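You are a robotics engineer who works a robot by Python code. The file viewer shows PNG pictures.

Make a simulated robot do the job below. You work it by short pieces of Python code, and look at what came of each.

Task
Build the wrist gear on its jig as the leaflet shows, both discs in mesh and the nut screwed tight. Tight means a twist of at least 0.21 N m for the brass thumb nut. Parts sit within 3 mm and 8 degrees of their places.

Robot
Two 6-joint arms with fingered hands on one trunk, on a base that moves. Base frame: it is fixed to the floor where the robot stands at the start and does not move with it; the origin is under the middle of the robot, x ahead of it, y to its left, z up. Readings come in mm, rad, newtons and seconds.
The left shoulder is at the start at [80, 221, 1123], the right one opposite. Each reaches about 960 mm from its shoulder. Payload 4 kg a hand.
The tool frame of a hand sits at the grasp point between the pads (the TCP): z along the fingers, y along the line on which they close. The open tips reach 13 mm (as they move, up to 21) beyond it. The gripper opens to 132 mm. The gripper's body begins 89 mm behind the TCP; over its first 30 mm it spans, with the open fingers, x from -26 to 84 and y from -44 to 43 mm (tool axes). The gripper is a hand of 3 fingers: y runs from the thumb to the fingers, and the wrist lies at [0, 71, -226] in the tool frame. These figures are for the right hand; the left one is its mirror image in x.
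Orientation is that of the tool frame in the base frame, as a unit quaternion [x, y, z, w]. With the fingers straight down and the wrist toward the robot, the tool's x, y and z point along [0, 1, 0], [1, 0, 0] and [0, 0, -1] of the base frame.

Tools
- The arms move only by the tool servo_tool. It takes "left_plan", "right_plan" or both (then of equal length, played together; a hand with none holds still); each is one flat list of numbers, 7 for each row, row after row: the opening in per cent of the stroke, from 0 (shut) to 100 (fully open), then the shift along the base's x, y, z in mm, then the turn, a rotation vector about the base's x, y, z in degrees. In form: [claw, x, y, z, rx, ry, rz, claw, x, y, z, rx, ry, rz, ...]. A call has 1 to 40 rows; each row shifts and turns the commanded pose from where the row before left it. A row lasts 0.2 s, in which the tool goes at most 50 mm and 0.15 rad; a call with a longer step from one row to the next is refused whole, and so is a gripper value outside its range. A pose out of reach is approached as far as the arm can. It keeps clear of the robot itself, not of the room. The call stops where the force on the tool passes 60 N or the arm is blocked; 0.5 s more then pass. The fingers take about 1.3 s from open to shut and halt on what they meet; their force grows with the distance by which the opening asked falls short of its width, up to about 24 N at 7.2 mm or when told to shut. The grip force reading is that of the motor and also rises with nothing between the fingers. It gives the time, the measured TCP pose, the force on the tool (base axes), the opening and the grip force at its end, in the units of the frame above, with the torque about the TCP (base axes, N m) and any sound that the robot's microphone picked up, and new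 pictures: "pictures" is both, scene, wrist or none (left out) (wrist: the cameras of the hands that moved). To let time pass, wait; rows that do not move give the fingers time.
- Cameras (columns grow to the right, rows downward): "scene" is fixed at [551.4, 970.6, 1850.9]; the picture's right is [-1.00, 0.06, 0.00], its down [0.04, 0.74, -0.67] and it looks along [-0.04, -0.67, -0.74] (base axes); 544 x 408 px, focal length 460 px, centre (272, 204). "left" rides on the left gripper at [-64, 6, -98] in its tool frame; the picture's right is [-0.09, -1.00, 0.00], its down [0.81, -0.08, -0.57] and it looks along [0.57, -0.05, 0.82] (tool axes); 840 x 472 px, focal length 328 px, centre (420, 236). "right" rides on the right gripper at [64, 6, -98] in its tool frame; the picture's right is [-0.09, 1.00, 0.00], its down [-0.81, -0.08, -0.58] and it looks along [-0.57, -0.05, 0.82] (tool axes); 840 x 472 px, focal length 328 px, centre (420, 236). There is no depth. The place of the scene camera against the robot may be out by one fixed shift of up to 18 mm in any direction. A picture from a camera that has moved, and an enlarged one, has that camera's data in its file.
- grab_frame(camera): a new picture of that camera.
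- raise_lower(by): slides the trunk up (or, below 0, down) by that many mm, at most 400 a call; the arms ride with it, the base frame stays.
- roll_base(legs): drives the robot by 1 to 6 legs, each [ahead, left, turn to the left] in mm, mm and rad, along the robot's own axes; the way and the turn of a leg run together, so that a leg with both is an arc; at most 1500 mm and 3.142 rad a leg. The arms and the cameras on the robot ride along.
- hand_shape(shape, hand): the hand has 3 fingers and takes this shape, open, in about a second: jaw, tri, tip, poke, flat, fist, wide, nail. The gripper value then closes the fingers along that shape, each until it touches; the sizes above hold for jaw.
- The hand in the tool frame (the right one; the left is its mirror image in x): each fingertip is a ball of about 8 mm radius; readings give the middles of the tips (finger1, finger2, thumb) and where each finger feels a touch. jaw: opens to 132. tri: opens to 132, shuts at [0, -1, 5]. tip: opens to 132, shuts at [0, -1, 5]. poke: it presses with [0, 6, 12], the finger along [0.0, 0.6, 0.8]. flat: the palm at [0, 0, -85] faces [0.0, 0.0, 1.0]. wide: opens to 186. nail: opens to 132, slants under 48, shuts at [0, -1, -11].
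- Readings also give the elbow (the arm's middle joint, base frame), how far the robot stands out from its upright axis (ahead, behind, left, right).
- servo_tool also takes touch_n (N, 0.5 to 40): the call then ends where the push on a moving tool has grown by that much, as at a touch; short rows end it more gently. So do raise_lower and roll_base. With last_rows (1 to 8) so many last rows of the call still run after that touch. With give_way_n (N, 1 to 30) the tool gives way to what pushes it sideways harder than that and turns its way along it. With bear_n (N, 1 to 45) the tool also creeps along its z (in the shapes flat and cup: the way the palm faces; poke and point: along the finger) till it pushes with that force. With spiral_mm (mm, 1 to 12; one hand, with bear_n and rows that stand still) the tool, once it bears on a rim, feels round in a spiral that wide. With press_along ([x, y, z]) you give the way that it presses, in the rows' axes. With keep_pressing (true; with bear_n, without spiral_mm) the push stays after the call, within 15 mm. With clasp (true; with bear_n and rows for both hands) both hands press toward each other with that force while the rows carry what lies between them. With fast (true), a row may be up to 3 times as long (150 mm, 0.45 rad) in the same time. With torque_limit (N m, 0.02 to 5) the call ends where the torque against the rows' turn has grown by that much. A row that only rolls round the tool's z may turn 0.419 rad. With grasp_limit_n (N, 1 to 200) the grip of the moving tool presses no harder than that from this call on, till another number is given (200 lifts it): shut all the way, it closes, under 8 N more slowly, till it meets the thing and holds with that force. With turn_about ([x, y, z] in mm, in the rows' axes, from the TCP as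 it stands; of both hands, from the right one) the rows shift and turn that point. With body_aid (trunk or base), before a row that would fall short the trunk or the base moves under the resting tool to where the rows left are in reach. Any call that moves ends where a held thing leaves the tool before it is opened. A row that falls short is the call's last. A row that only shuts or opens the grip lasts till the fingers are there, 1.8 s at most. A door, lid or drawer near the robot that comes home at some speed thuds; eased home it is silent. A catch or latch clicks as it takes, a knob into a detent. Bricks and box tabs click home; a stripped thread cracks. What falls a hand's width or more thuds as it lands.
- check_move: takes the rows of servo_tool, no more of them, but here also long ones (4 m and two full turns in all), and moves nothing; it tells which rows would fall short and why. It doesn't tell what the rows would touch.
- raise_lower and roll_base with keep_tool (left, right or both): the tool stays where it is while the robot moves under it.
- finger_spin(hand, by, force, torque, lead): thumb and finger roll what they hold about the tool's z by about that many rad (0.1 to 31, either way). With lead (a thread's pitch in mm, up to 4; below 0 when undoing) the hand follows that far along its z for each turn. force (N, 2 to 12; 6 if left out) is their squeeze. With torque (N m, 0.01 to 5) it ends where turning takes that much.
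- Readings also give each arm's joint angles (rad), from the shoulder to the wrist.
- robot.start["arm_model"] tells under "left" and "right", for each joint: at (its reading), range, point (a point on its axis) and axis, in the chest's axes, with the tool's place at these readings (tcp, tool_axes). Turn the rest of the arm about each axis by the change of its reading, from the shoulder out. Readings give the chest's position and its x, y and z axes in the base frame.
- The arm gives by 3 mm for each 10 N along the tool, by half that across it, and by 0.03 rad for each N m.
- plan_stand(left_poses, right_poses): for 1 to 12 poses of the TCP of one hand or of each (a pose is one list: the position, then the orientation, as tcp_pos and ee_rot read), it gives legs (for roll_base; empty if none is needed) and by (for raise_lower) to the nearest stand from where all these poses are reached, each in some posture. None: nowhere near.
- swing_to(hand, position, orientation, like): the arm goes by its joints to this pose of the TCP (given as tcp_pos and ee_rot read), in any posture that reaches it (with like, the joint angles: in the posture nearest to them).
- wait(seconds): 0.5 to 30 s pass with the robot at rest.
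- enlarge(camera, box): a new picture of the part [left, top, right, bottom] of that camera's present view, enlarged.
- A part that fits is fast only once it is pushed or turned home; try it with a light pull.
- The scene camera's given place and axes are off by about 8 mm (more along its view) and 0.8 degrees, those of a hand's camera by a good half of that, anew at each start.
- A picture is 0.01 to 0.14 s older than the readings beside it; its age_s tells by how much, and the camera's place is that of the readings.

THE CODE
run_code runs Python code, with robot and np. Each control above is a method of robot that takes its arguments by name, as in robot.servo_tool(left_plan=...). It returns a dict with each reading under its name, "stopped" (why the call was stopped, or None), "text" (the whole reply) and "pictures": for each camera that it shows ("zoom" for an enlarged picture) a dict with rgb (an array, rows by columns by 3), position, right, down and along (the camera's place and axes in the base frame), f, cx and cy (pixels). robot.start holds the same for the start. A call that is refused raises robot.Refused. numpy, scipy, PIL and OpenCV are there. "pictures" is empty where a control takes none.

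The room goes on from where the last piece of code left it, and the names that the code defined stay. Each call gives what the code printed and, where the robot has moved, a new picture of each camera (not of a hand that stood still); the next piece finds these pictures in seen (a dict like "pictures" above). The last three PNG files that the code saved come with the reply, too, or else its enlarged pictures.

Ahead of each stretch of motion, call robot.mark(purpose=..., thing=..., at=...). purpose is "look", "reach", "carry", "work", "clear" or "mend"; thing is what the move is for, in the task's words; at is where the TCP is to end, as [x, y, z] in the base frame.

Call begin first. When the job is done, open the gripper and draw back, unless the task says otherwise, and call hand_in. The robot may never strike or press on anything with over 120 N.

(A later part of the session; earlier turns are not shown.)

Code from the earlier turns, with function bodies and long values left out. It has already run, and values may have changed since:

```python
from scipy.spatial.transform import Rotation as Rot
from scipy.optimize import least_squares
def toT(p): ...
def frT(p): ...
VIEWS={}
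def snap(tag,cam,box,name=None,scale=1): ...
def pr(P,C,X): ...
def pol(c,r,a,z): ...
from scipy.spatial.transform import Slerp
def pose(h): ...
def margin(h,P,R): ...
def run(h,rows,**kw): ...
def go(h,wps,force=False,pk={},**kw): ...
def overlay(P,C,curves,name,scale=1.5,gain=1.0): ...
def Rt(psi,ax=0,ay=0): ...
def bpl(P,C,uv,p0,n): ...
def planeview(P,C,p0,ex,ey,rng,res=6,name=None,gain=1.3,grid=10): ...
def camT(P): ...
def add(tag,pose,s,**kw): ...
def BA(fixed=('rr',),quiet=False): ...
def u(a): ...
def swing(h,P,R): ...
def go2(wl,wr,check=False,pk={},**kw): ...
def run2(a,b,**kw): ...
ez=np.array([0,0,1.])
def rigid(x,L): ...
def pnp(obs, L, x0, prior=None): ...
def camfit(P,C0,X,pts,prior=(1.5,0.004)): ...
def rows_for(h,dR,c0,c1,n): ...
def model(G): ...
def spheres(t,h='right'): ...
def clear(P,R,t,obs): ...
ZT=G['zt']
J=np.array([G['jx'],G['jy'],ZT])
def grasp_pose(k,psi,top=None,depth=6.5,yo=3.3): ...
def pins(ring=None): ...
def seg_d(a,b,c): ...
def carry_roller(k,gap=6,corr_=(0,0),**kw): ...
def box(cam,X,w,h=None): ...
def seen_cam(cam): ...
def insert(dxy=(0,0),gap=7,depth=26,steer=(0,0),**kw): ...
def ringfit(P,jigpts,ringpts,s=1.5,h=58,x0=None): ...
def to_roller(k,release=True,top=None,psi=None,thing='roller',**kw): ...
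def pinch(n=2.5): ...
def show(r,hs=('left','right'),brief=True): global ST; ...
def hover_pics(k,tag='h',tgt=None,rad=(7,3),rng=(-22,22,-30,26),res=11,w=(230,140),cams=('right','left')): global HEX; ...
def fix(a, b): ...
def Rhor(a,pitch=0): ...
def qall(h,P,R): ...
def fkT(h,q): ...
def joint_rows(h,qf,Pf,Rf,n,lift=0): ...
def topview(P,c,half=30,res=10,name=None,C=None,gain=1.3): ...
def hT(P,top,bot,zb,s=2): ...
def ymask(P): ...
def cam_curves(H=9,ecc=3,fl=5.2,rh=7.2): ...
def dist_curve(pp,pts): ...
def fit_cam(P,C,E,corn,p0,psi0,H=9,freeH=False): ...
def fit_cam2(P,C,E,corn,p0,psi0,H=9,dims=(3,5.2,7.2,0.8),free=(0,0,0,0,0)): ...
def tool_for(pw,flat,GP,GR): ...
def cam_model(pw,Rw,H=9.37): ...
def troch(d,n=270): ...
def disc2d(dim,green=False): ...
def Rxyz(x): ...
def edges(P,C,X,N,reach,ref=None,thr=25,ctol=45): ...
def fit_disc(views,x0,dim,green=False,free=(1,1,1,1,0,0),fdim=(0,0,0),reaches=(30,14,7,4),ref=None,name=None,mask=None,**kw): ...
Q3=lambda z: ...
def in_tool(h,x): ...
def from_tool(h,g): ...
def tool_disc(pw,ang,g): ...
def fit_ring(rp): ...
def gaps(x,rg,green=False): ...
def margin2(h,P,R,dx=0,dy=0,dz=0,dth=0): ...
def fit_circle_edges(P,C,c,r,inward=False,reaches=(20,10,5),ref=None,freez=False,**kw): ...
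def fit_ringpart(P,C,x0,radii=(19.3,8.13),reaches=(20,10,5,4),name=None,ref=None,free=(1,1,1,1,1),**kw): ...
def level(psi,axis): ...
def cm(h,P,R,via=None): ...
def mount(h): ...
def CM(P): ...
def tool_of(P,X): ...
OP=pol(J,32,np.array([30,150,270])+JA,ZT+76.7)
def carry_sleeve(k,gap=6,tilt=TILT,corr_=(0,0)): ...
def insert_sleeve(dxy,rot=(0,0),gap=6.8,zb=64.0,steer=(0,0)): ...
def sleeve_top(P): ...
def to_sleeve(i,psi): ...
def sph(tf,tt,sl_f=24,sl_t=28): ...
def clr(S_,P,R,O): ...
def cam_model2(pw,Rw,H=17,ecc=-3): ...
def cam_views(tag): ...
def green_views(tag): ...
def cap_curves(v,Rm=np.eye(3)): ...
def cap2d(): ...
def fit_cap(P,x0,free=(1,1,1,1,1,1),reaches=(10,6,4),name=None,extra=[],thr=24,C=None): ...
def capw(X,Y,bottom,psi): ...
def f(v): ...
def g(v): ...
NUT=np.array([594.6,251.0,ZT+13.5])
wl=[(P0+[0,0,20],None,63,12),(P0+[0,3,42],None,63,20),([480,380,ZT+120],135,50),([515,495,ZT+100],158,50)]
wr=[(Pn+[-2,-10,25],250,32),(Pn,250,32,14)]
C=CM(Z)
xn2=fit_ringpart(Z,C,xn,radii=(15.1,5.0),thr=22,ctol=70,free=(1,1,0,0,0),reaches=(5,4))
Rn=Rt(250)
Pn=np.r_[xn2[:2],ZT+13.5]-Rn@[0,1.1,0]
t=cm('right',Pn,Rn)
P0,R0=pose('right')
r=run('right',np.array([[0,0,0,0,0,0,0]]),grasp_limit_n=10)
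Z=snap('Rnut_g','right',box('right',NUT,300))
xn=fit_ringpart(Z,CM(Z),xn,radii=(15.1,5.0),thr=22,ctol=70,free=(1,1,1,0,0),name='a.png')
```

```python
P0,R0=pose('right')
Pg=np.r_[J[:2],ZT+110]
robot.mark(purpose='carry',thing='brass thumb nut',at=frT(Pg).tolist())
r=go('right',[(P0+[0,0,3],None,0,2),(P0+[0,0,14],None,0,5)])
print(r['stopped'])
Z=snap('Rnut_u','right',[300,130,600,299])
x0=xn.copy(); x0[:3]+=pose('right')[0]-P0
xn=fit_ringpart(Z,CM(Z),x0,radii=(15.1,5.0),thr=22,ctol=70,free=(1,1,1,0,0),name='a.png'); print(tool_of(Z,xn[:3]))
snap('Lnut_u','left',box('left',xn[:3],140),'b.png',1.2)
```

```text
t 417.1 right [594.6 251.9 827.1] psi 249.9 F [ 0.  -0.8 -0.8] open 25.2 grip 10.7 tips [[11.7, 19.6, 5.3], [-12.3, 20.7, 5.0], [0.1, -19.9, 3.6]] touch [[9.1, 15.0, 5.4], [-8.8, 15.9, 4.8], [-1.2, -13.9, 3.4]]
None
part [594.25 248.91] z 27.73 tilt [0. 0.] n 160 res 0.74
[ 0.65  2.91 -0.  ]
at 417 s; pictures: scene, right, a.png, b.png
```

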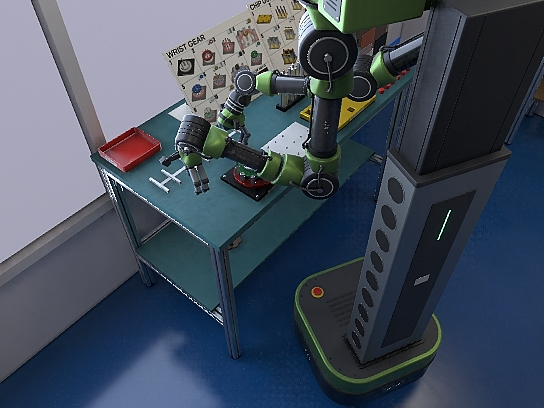

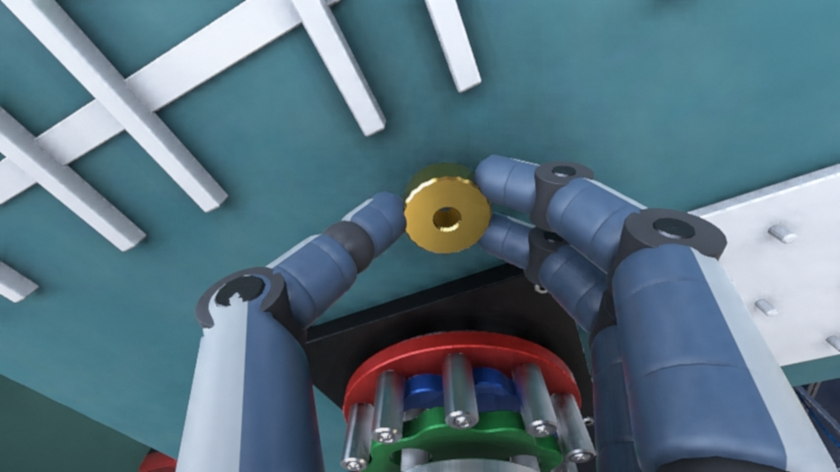

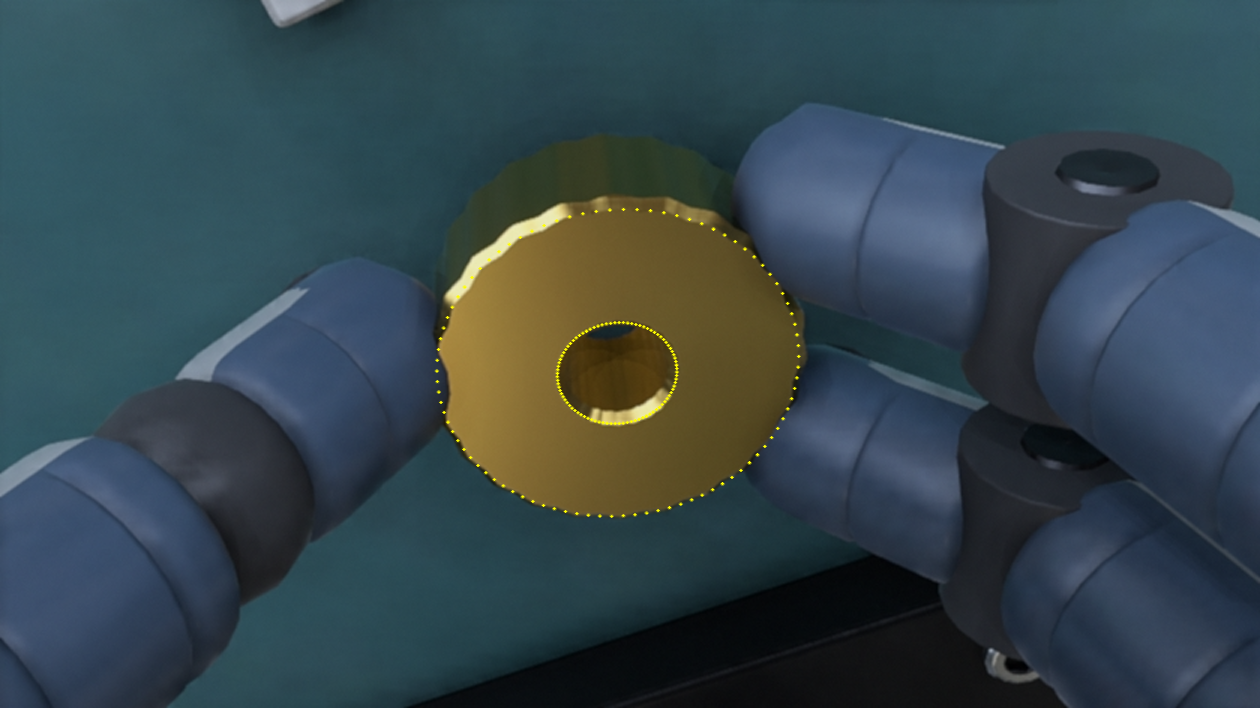

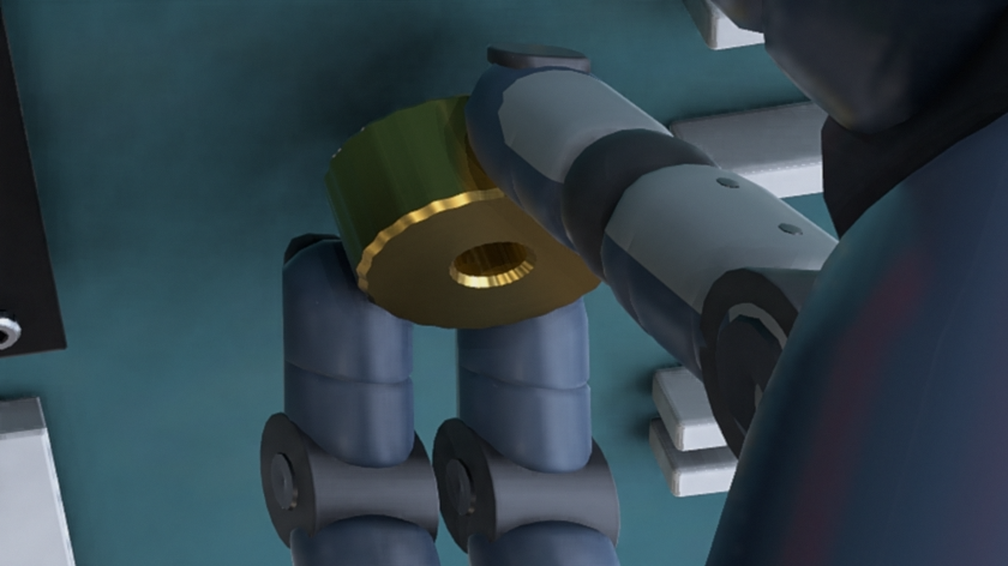

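```python
def nut_curves(P,C,x,sh):
    # sh: r of top face, r of bottom edge, height, r of hole chamfer
    R=Rot.from_rotvec([x[3],x[4],0]).as_matrix(); t=np.arange(0,360,3.); n=pol((0,0),1,t,0)
    cam=C[0] if isinstance(C,(tuple,list)) else None
    return R,n
def fit_nut(P,x0,sh,free=(1,1,1,1,1),fsh=(0,0,0,0),name=None,reaches=(8,5,4),half=55,quiet=False):
    C=CM(P); x=np.r_[x0[:5],sh].astype(float); fr=np.array(list(free)+list(fsh),bool)
    cp=toT(P['position']); d=cp-x[:3]; a0=np.degrees(np.arctan2(d[1],d[0]))
    tt=a0+180+np.arange(-80,80.1,2.); tb=a0+np.arange(-half,half+.1,2.); th=np.arange(0,360,6.)
    nt,nb,nh=[pol((0,0),1,t,0) for t in (tt,tb,th)]
    def Q(x):
        R=Rot.from_rotvec([x[3],x[4],0]).as_matrix()
        return [(nt*x[5])@R.T+x[:3],(nb*x[6]-[0,0,x[7]])@R.T+x[:3],(nh*x[8])@R.T+x[:3]]
    for reach in reaches:
        q=Q(x); E=[edges(P,C,q[0],nt,reach,None,thr=22,ctol=70),edges(P,C,q[1],-nb,reach,None,thr=11,ctol=45),edges(P,C,q[2],-nh,reach,None,thr=20,ctol=70)]
        def f(v):
            y=x.copy(); y[fr]=v; q=Q(y); return np.concatenate([((pr(P,C,q[k][E[k][0]])-E[k][1])*E[k][2]).sum(1) for k in range(3) if len(E[k][0])])
        s=least_squares(f,x[fr],loss='cauchy',f_scale=1.2,x_scale=np.array([1,1,1,.03,.03,1,1,1,1])[fr]); x[fr]=s.x
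    if not quiet: print('nut',x[:2].round(2),'z',round(x[2]-ZT,2),'tilt',np.degrees(x[3:5]).round(2),'shape',x[5:].round(2),'n',[len(e[0]) for e in E],'res',np.median(abs(s.fun)).round(2),'tool',tool_of(P,x[:3]).round(2))
    if name: overlay(P,C,Q(x),name)
    return x
for k,x0 in [('Rnut_h',[595.8,250.05,ZT+14,0,0]),('Rnut_l',[595.1,250.3,ZT+14.5,0,0]),('Rnut_g',[595.3,249.6,ZT+14.8,0,0])]:
    x=fit_nut(VIEWS[k],x0,(15.3,15.7,13.5,5.0),free=(1,1,0,0,0),fsh=(1,1,1,1),name='a.png')
SH=x[5:].copy()
xu=fit_nut(VIEWS['Rnut_u'],[594.2,249,ZT+27.3,0,0],SH,name='b.png')
xg=fit_nut(VIEWS['Rnut_g'],x,SH)
```

```text
nut [595.97 249.97] z 14.0 tilt [0. 0.] shape [15.   16.32 12.08  5.11] n [69, 56, 59] res 0.47 tool [ 0.11  2.6  23.41]
nut [595.26 250.52] z 14.5 tilt [0. 0.] shape [15.15 16.09 13.35  5.14] n [66, 56, 60] res 0.5 tool [0.19 1.18 1.43]
nut [595.15 249.65] z 14.8 tilt [0. 0.] shape [15.11 15.24 15.8   5.13] n [67, 50, 59] res 0.49 tool [0.48 2.08 1.53]
nut [593.4 249.1] z 26.38 tilt [1.19 0.67] shape [15.11 15.24 15.8   5.13] n [78, 54, 59] res 0.49 tool [-0.22  3.02  1.35]
nut [595.06 249.68] z 14.65 tilt [-0.04  0.19] shape [15.11 15.24 15.8   5.13] n [67, 50, 59] res 0.47 tool [0.39 2.08 1.68]
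at 417 s; pictures: a.png, b.png
```

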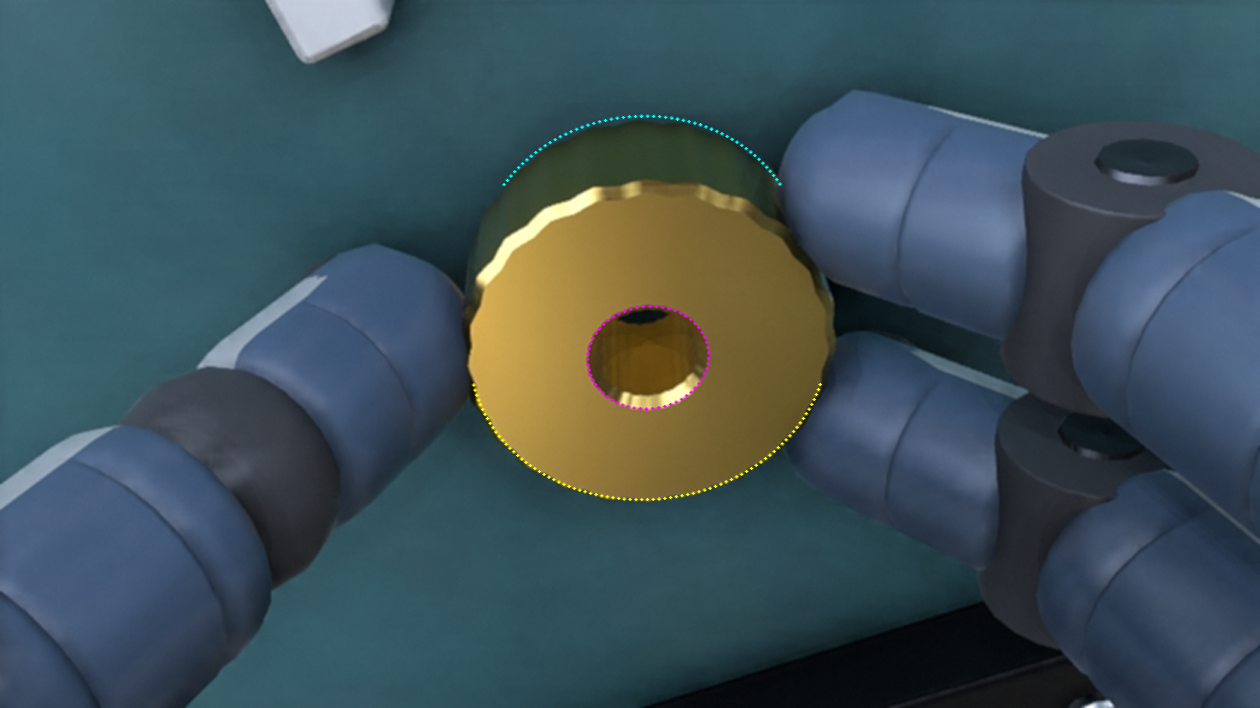

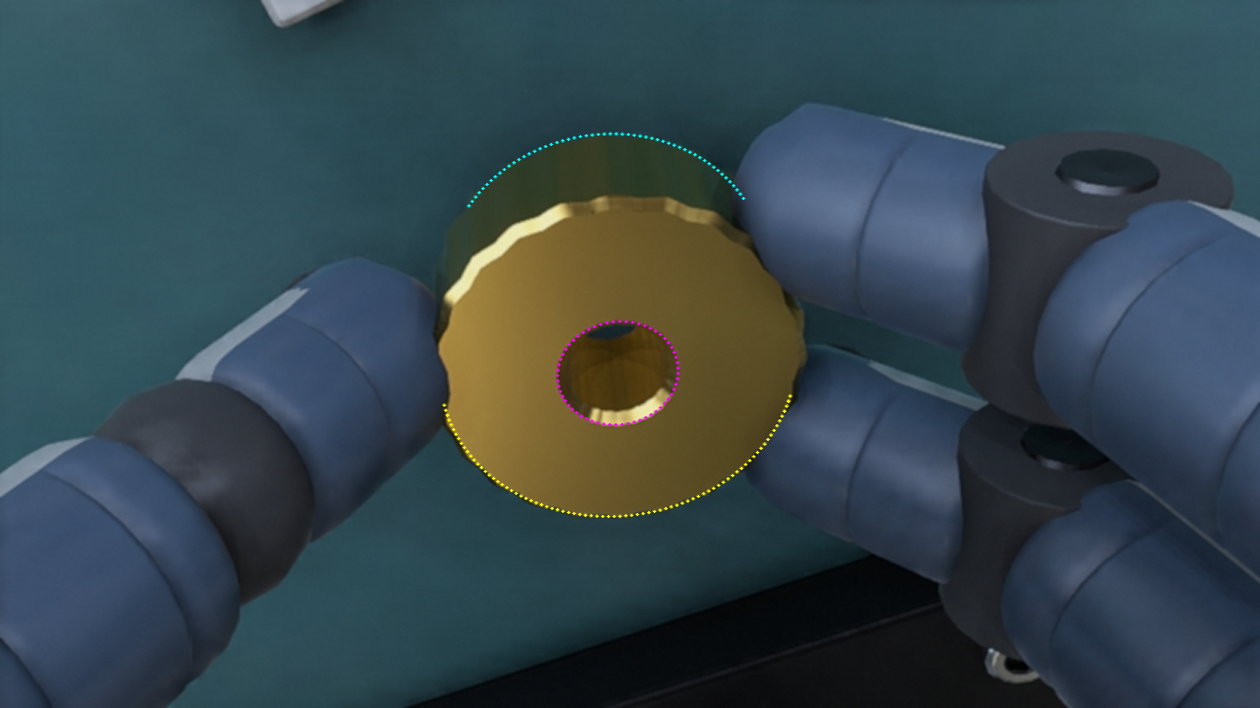

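```python
SH=np.array([15.12,15.9,13.4,5.13])
xu=fit_nut(VIEWS['Rnut_u'],[593.8,249,ZT+26.8,0,0],SH)
def nut_in_tool(x):
    Pt,Rtl=pose('right'); return Rtl.T@(x[:3]-Pt), Rtl.T@Rot.from_rotvec([x[3],x[4],0]).apply(ez)
GN=nut_in_tool(xu); print(GN)
def nut_from_tool(g):
    Pt,Rtl=pose('right'); a=Rtl@g[1]; return np.r_[Pt+Rtl@g[0],-a[1],a[0]]
Rg=level(269.6,GN[1]); print(Rg@GN[1], Rg[:,2])
Pg=np.r_[J[:2],ZT+109]-Rg@GN[0]
P0,R0=pose('right')
Rm=Slerp([0,1],Rot.from_matrix([R0,Rg]))([0.2,0.6]).as_matrix()
w1=np.array([588,254,ZT+70]); w2=np.array([545,266,ZT+116]); w3=Pg+[8,-3,9]
t=cm('right',Pg,Rg,via=[(w1,Rm[0]),(w2,Rm[1]),(w3,Rg)]); print(t); assert t.startswith('every')
robot.mark(purpose='carry',thing='brass thumb nut',at=frT(Pg).tolist())
r=go('right',[(w1,Rm[0],0,18),(w2,Rm[1],0,26),(w3,Rg,0,24),(Pg,Rg,0,7)])
print(r['stopped'])
Z=snap('Rnut_t','right',[300,130,600,299])
xn=fit_nut(Z,nut_from_tool(GN),SH,name='a.png')
snap('Lnut_t','left',box('left',np.r_[J[:2],ZT+88],140),'b.png',1.5)
```

```text
nut [593.63 249.01] z 26.77 tilt [1.28 0.1 ] shape [15.12 15.9  13.4   5.13] n [78, 52, 59] res 0.49 tool [0.04 3.02 0.96]
(array([0.04, 3.02, 0.96]), array([ 0.01,  0.02, -1.  ]))
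[ 0. -0.  1.] [ 0.01 -0.02 -1.  ]
every row is in reach
t 419.6 right [462.3 297.  910.4] psi 269.4 F [-0.3  0.1 -1.6] open 25.2 grip 10.4 tips [[11.7, 19.6, 5.3], [-12.3, 20.7, 5.0], [0.1, -19.9, 3.6]] touch [[8.8, 14.8, 5.4], [-8.9, 15.6, 5.6], [-1.6, -13.6, 4.5]]
None
nut [462.36 294.05] z 110.19 tilt [-0.34 -0.07] shape [15.12 15.9  13.4   5.13] n [81, 51, 48] res 0.54 tool [0.07 2.96 0.9 ]
at 420 s; pictures: scene, right, a.png, b.png
```

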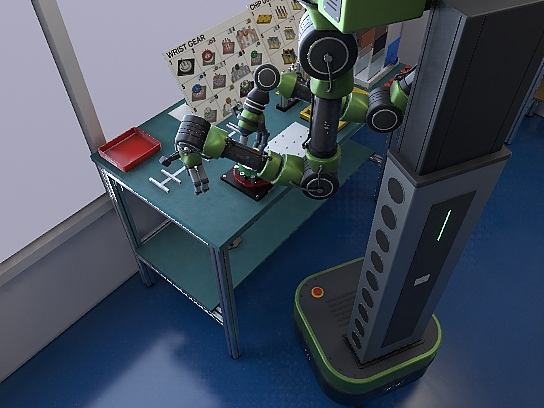

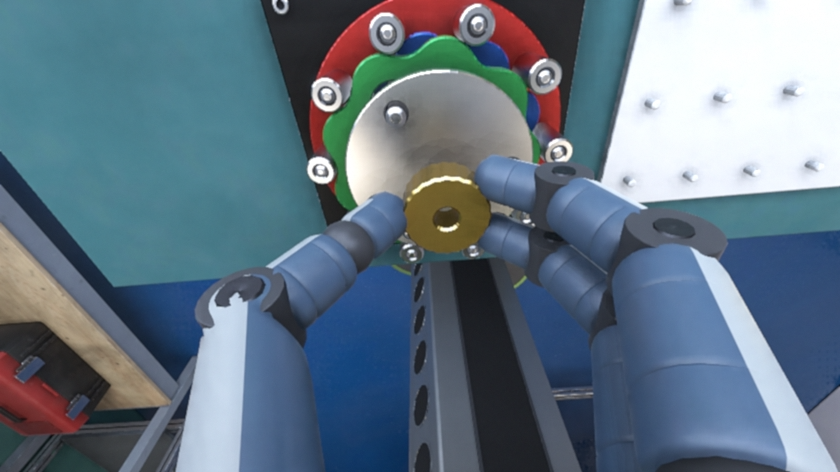

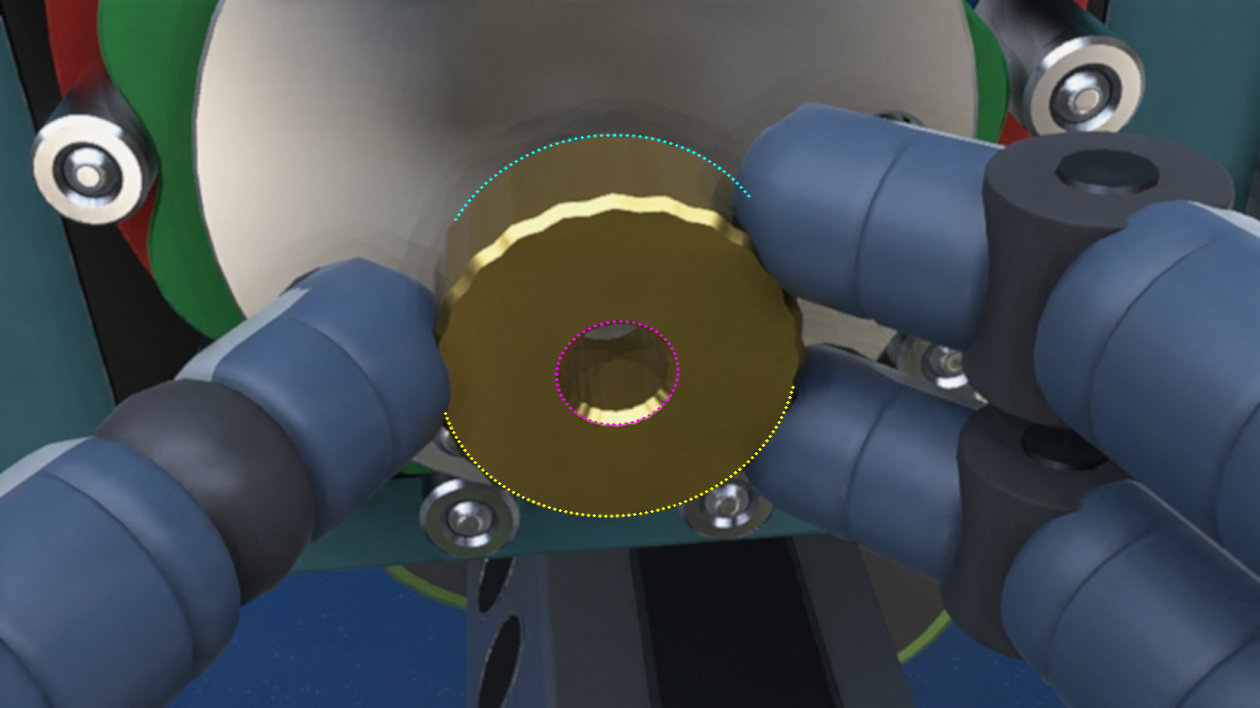

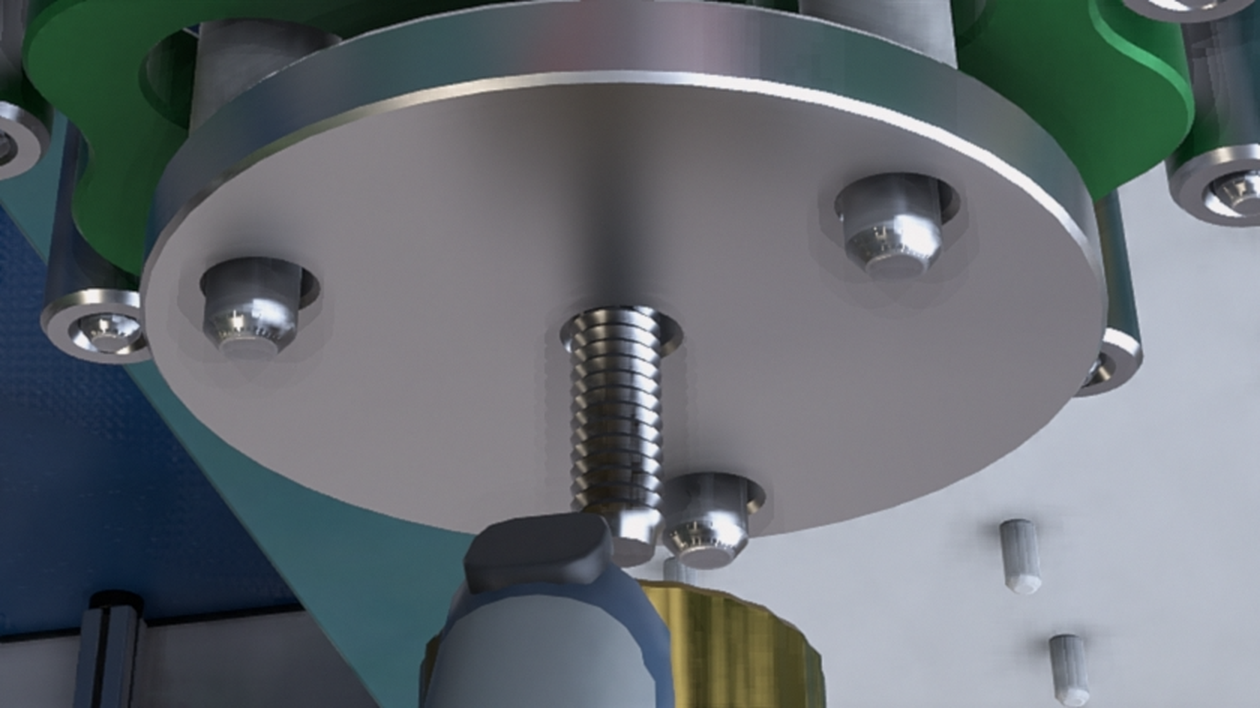

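```python
Z=snap('Rnut_t2','right',[270,0,620,197],'a.png',1.5)
Z=snap('Lnut_t2','left',[360,385,515,472],'b.png',1.5)
```

```text
at 420 s; pictures: a.png, b.png
```

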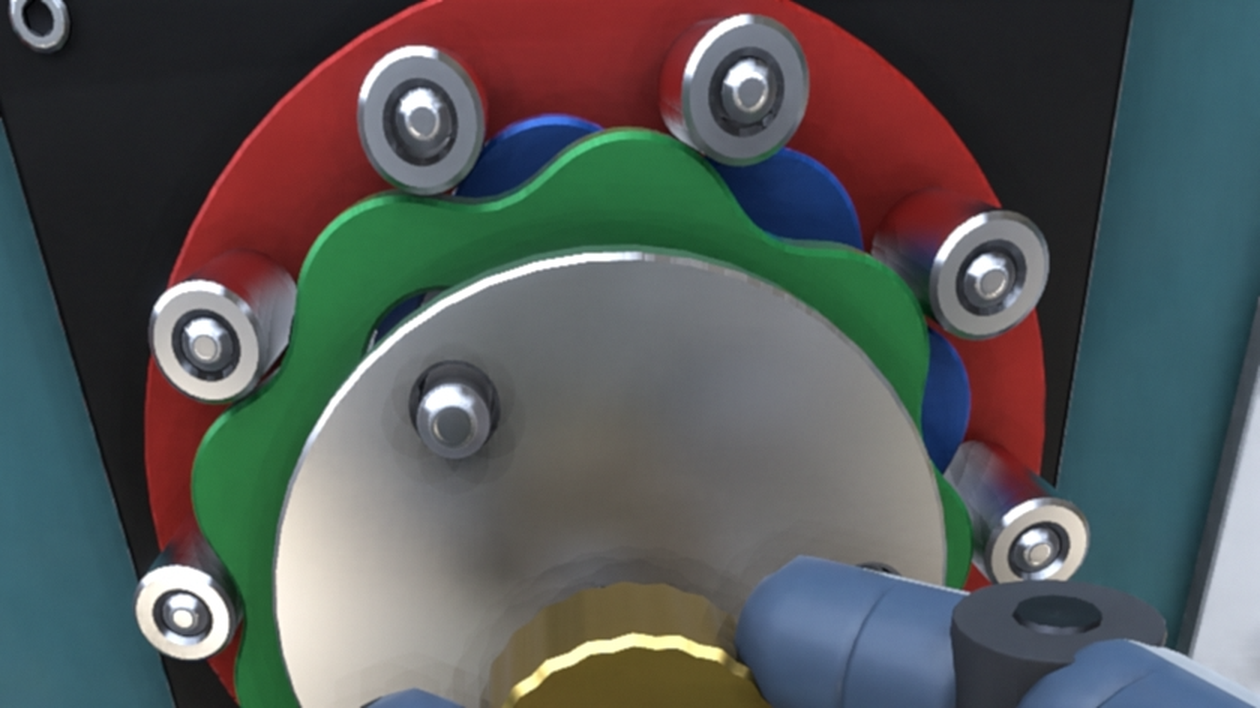

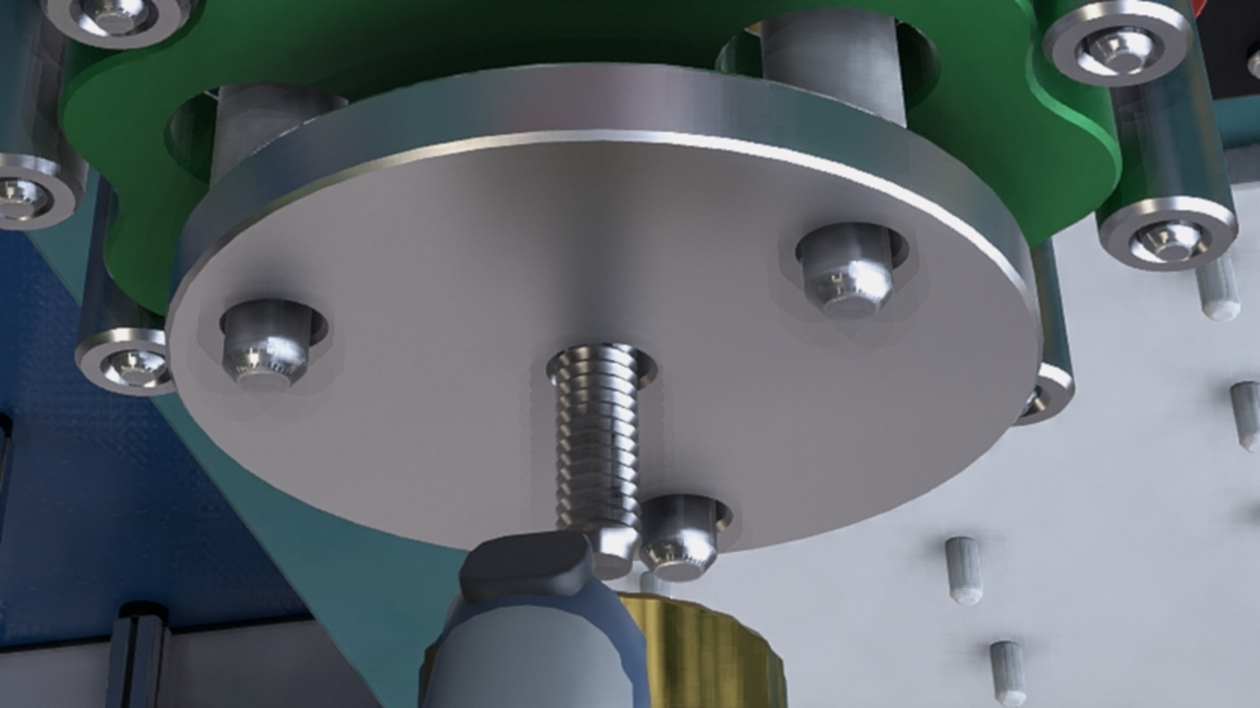

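```python
def jig_fit(obs,zfree=True):
    A=np.r_[pins(),OP]; L=[]
    for Z,uv in obs:
        C=CM(Z); uv=np.array(uv)/1.5; pp=pr(Z,C,A); idx=[int(np.argmin(np.linalg.norm(pp-q,axis=1))) for q in uv]; L.append((Z,C,uv,idx))
    def f(v):
        R=Rot.from_euler('z',v[3],degrees=True).as_matrix()
        return np.concatenate([(pr(Z,C,(A[idx]-J)@R.T+J+v[:3]*[1,1,zfree])-uv).ravel() for Z,C,uv,idx in L])
    s=least_squares(f,[0,0,0,0]); print([l[3] for l in L],s.x.round(2),s.fun.round(1)); return s.x
v=jig_fit([(VIEWS['Rnut_t2'],[(421,122),(749,94),(204,346),(989,283),(183,618),(1037,552),(452,425)]),(VIEWS['Rnut_t'],[(467,524),(727,503)])])
print('thread in right frame',J[:2]+v[:2],'nut',xn[:2])
Z=VIEWS['Lnut_t2']; C=CM(Z)
v2=jig_fit([(Z,[(263,381),(849,306),(680,570)])],zfree=False)
th=J+v2[:3]*[1,1,0]
for z in (88.6,100,104): print(z,pr(Z,C,np.r_[th[:2],ZT+z])*1.5)
ring=pol(th[:2],16,np.arange(0,360,2.),ZT+97); q=pr(Z,C,ring)*1.5; print(q[:,0].min(),q[:,0].max(),q[:,1].min(),q[np.argmin(q[:,0])],q[np.argmax(q[:,0])])
overlay(Z,C,[ring,pol(th[:2],3.2,np.arange(0,360,10.),ZT+88.6)],'a.png')
print(toT(Z['position'])-J)
```

```text
[[0, 9, 1, 8, 2, 7, 10], [4, 5]] [-0.53 -0.83 -0.63  0.03] [-0.5 -0.  -0.6 -0.6 -0.3  1.2  0.1 -0.3 -0.6  0.3 -0.6  0.6  2.4 -1.3  0.8 -0.8 -1.   1.3]
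thread in right frame [462.3  293.91] nut [462.36 294.05]
[[11, 10, 12]] [-0.37  0.82  0.09  0.3 ] [-0.9  0.4  0.7  0.2  0.2 -0.5]
88.6 [[598.78 566.54]]
100 [[601.24 713.54]]
104 [[602.16 767.97]]
418.2067494692225 783.5859560282106 594.8122483426666 [418.21 668.76] [783.59 673.38]
[ 71.72 261.92 196.63]
at 420 s; pictures: a.png
```

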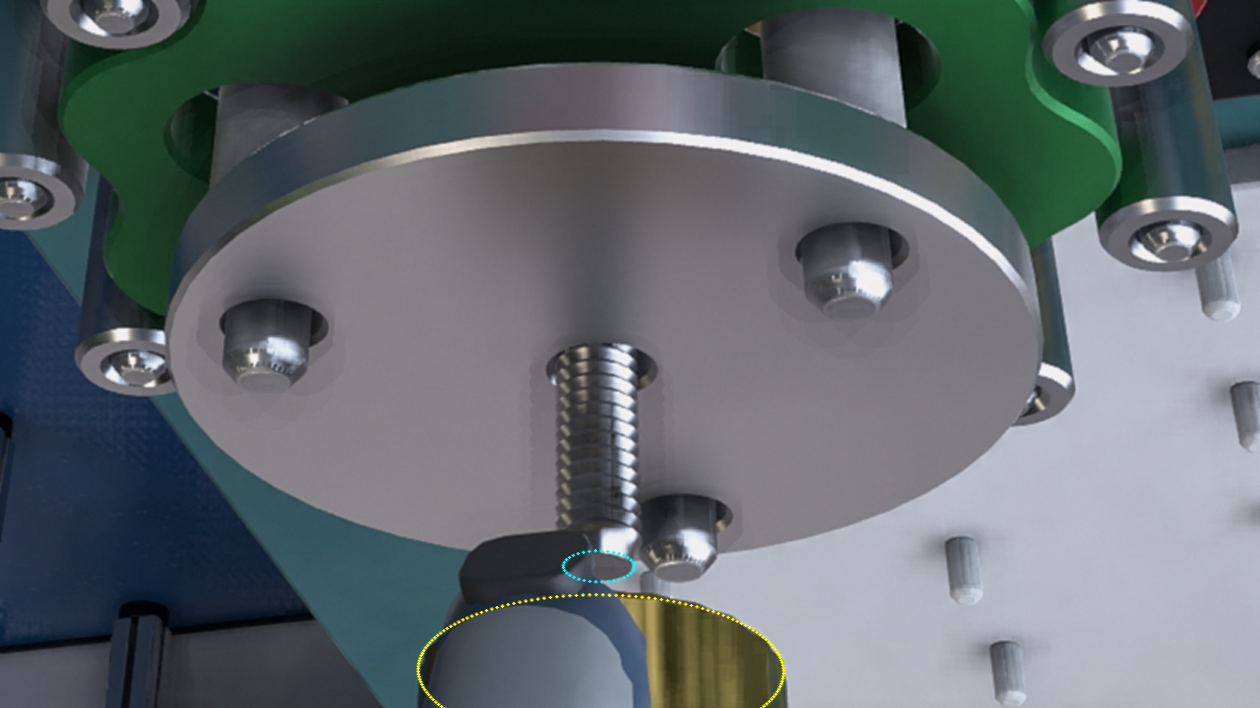

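```python
P0,R0=pose('right')
P2=P0+[0,-0.1,-15]
t=cm('right',P2,R0); print(t); assert t.startswith('every')
robot.mark(purpose='carry',thing='brass thumb nut',at=frT(P0+[0,0,-11]).tolist())
r=go('right',[(P0+[0,-0.1,-5],None,0,3),(P2,None,0,1.2)],touch_n=2.5)
print(r['stopped']); print(r['text'])
Z=snap('Rnut_s','right',[300,130,600,299])
xn=fit_nut(Z,nut_from_tool(GN),SH,name='a.png')
Z=snap('Lnut_s','left',[360,385,515,472],'b.png',1.5)
```

```text
every row is in reach
t 422.4 right [462.9 297.4 896.7] psi 269.3 F [ 0.   0.7 -1.1] open 24.9 grip 10.2 tips [[11.7, 19.6, 5.3], [-12.3, 20.7, 5.0], [0.1, -19.9, 3.6]] touch [[9.5, 14.8, 4.5], [-8.5, 14.5, 5.7], [-0.4, -14.1, 4.5]]
None
time: 422.4
left_tcp_pos: [714.7, 4.3, 897.6]
left_ee_rot: [-0.212, 0.977, 0.004, -0.003]
left_contact_force: [0.2, 0.9, 0.1]
left_ft_torque: [0.0, -0.01, 0.04]
left_opening: 66.1
left_grasp_force: 0.1
left_shape: nail
left_fingertips: [[-11.8, 41.1, 2.1], [11.6, 41.5, 0.4], [0.5, -42.6, -0.4]]
left_joint angles: [1.133, -0.122, 0.0, 2.192, 0.578, -1.651, 2.292]
left_elbow: [364.7, 106.5, 1001.2]
right_tcp_pos: [540.6, -102.4, 896.7]
right_ee_rot: [0.927, -0.376, 0.0, 0.012]
right_contact_force: [0.5, 0.5, -1.1]
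right_ft_torque: [0.0, 0.02, 0.01]
right_opening: 24.9
right_grasp_force: 10.2
right_shape: tip
right_fingertips: [[11.7, 19.6, 5.3], [-12.3, 20.7, 5.0], [0.1, -19.9, 3.6]]
right_touch: [[9.5, 14.8, 4.5], [-8.5, 14.5, 5.7], [-0.4, -14.1, 4.5]]
right_joint angles: [-1.04, 0.483, 0.0, 1.391, 0.559, -1.48, 2.187]
right_elbow: [158.9, -77.3, 1057.1]
right joints allow a turn about the tool's z of: [0.698, -1.047]
trunk travel left (down, up): [-625.0, 215.0]
robot x, y, heading: [141.8, 112.7, -1.248]
stands out: [420.0, 290.0, 600.0, 316.0]
chest position: [145.2, 111.0, 1372.4]
chest axes: [[0.314, -0.9494, -0.0014], [0.9494, 0.314, -0.0017], [0.0021, -0.0008, 1.0]]
nut [462.79 294.7 ] z 96.55 tilt [-0.14 -1.46] shape [15.12 15.9  13.4   5.13] n [81, 50, 49] res 0.7 tool [-0.07  2.73  0.84]
at 422 s; pictures: scene, right, a.png, b.png
```

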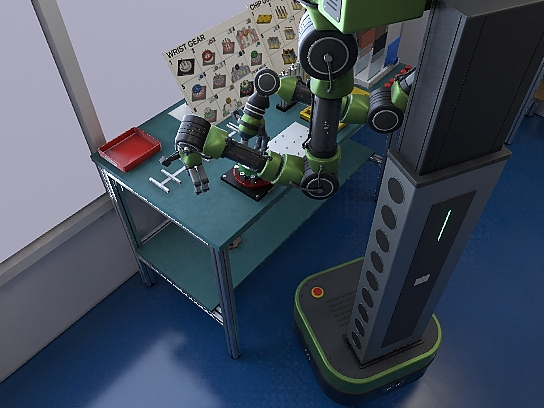

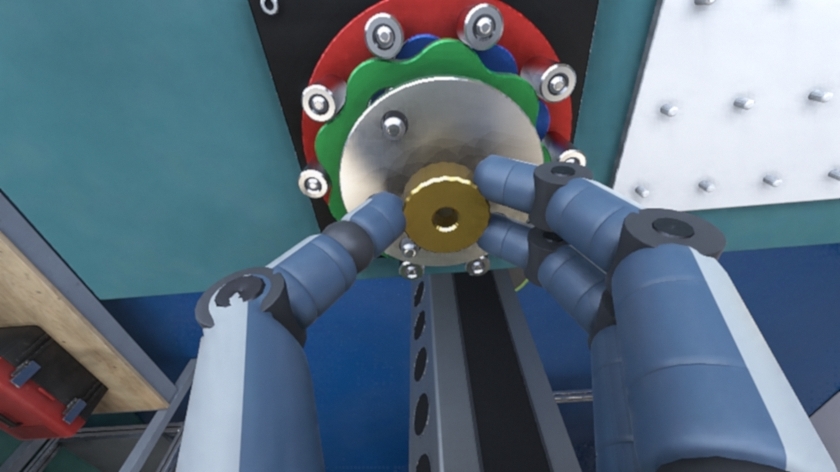

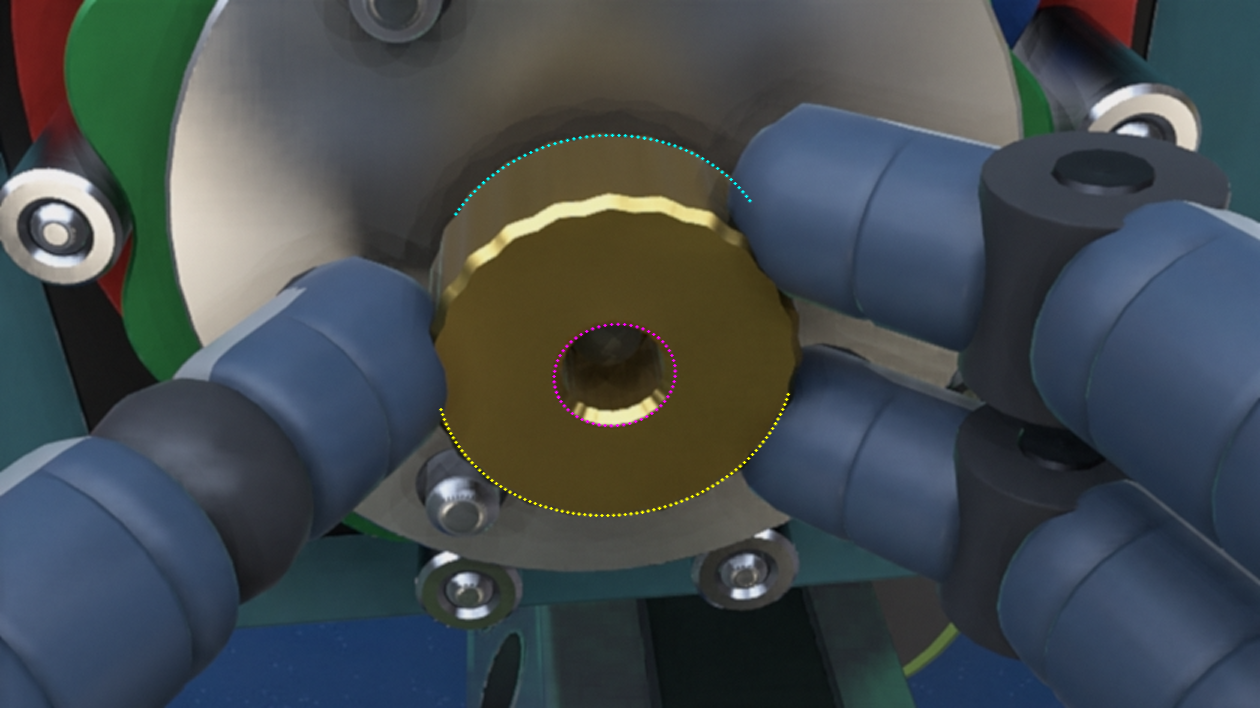

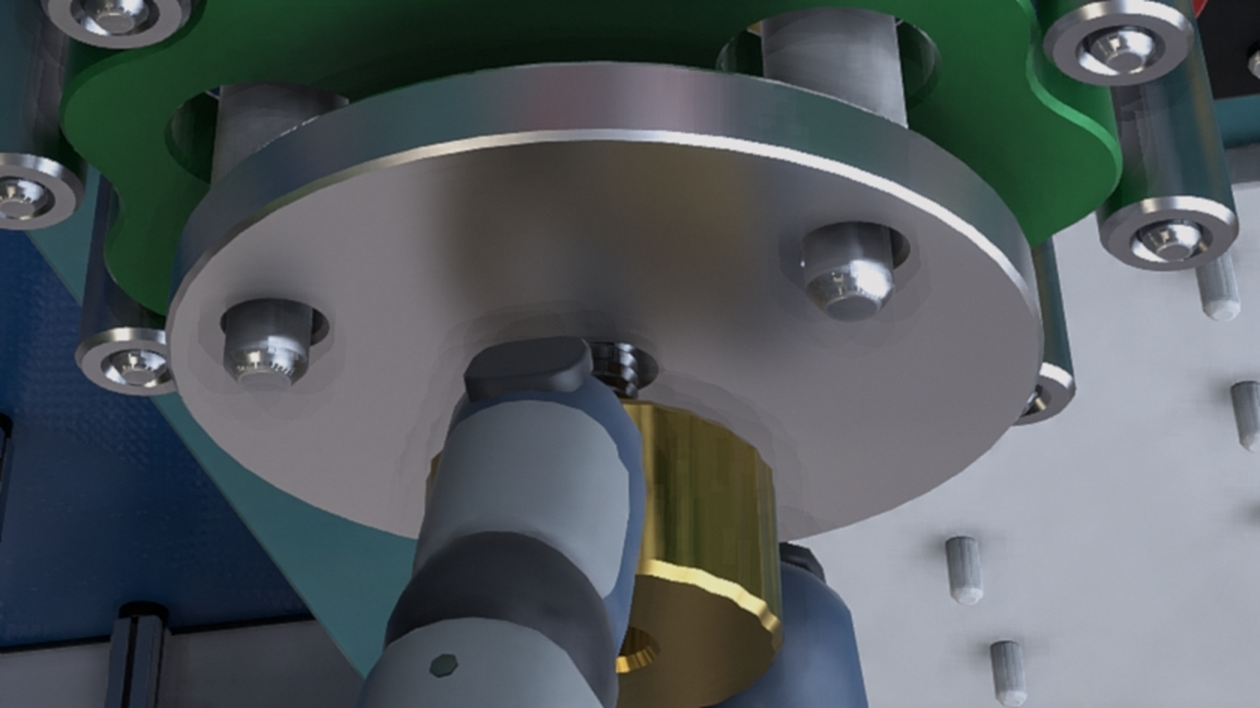

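```python
P0,R0=pose('right')
P2=P0+[-0.2,-0.3,-12]
robot.mark(purpose='carry',thing='brass thumb nut',at=frT(P0+[0,0,-7]).tolist())
r=go('right',[(P2,None,0,1.2)],touch_n=2.5)
print(r['stopped'])
Z=snap('Rnut_s2','right',[300,130,600,299])
xn=fit_nut(Z,nut_from_tool(GN),SH,name='a.png')
Z=snap('Lnut_s2','left',[360,385,515,472],'b.png',1.5)
```

```text
t 424.4 right [461.9 296.3 892.6] psi 269.3 F [ 0.1 -1.7 -0.2] open 24.7 grip 10.6 tips [[11.7, 19.6, 5.3], [-12.3, 20.7, 5.0], [0.1, -19.9, 3.6]] touch [[8.6, 15.2, 4.8], [-8.6, 14.9, 5.2], [-1.0, -14.2, 4.3]]
STOPPED stopped in row 8 (right hand): the force on the tool changed by as much as was asked; the commanded pose now lies on the row's line, as far along as the tool got
stopped in row 8 (right hand): the force on the tool changed by as much as was asked; the commanded pose now lies on the row's line, as far along as the tool got
nut [461.82 293.54] z 92.52 tilt [ 0.11 -0.8 ] shape [15.12 15.9  13.4   5.13] n [81, 51, 50] res 0.62 tool [-0.02  2.79  0.78]
at 424 s; pictures: scene, right, a.png, b.png
```

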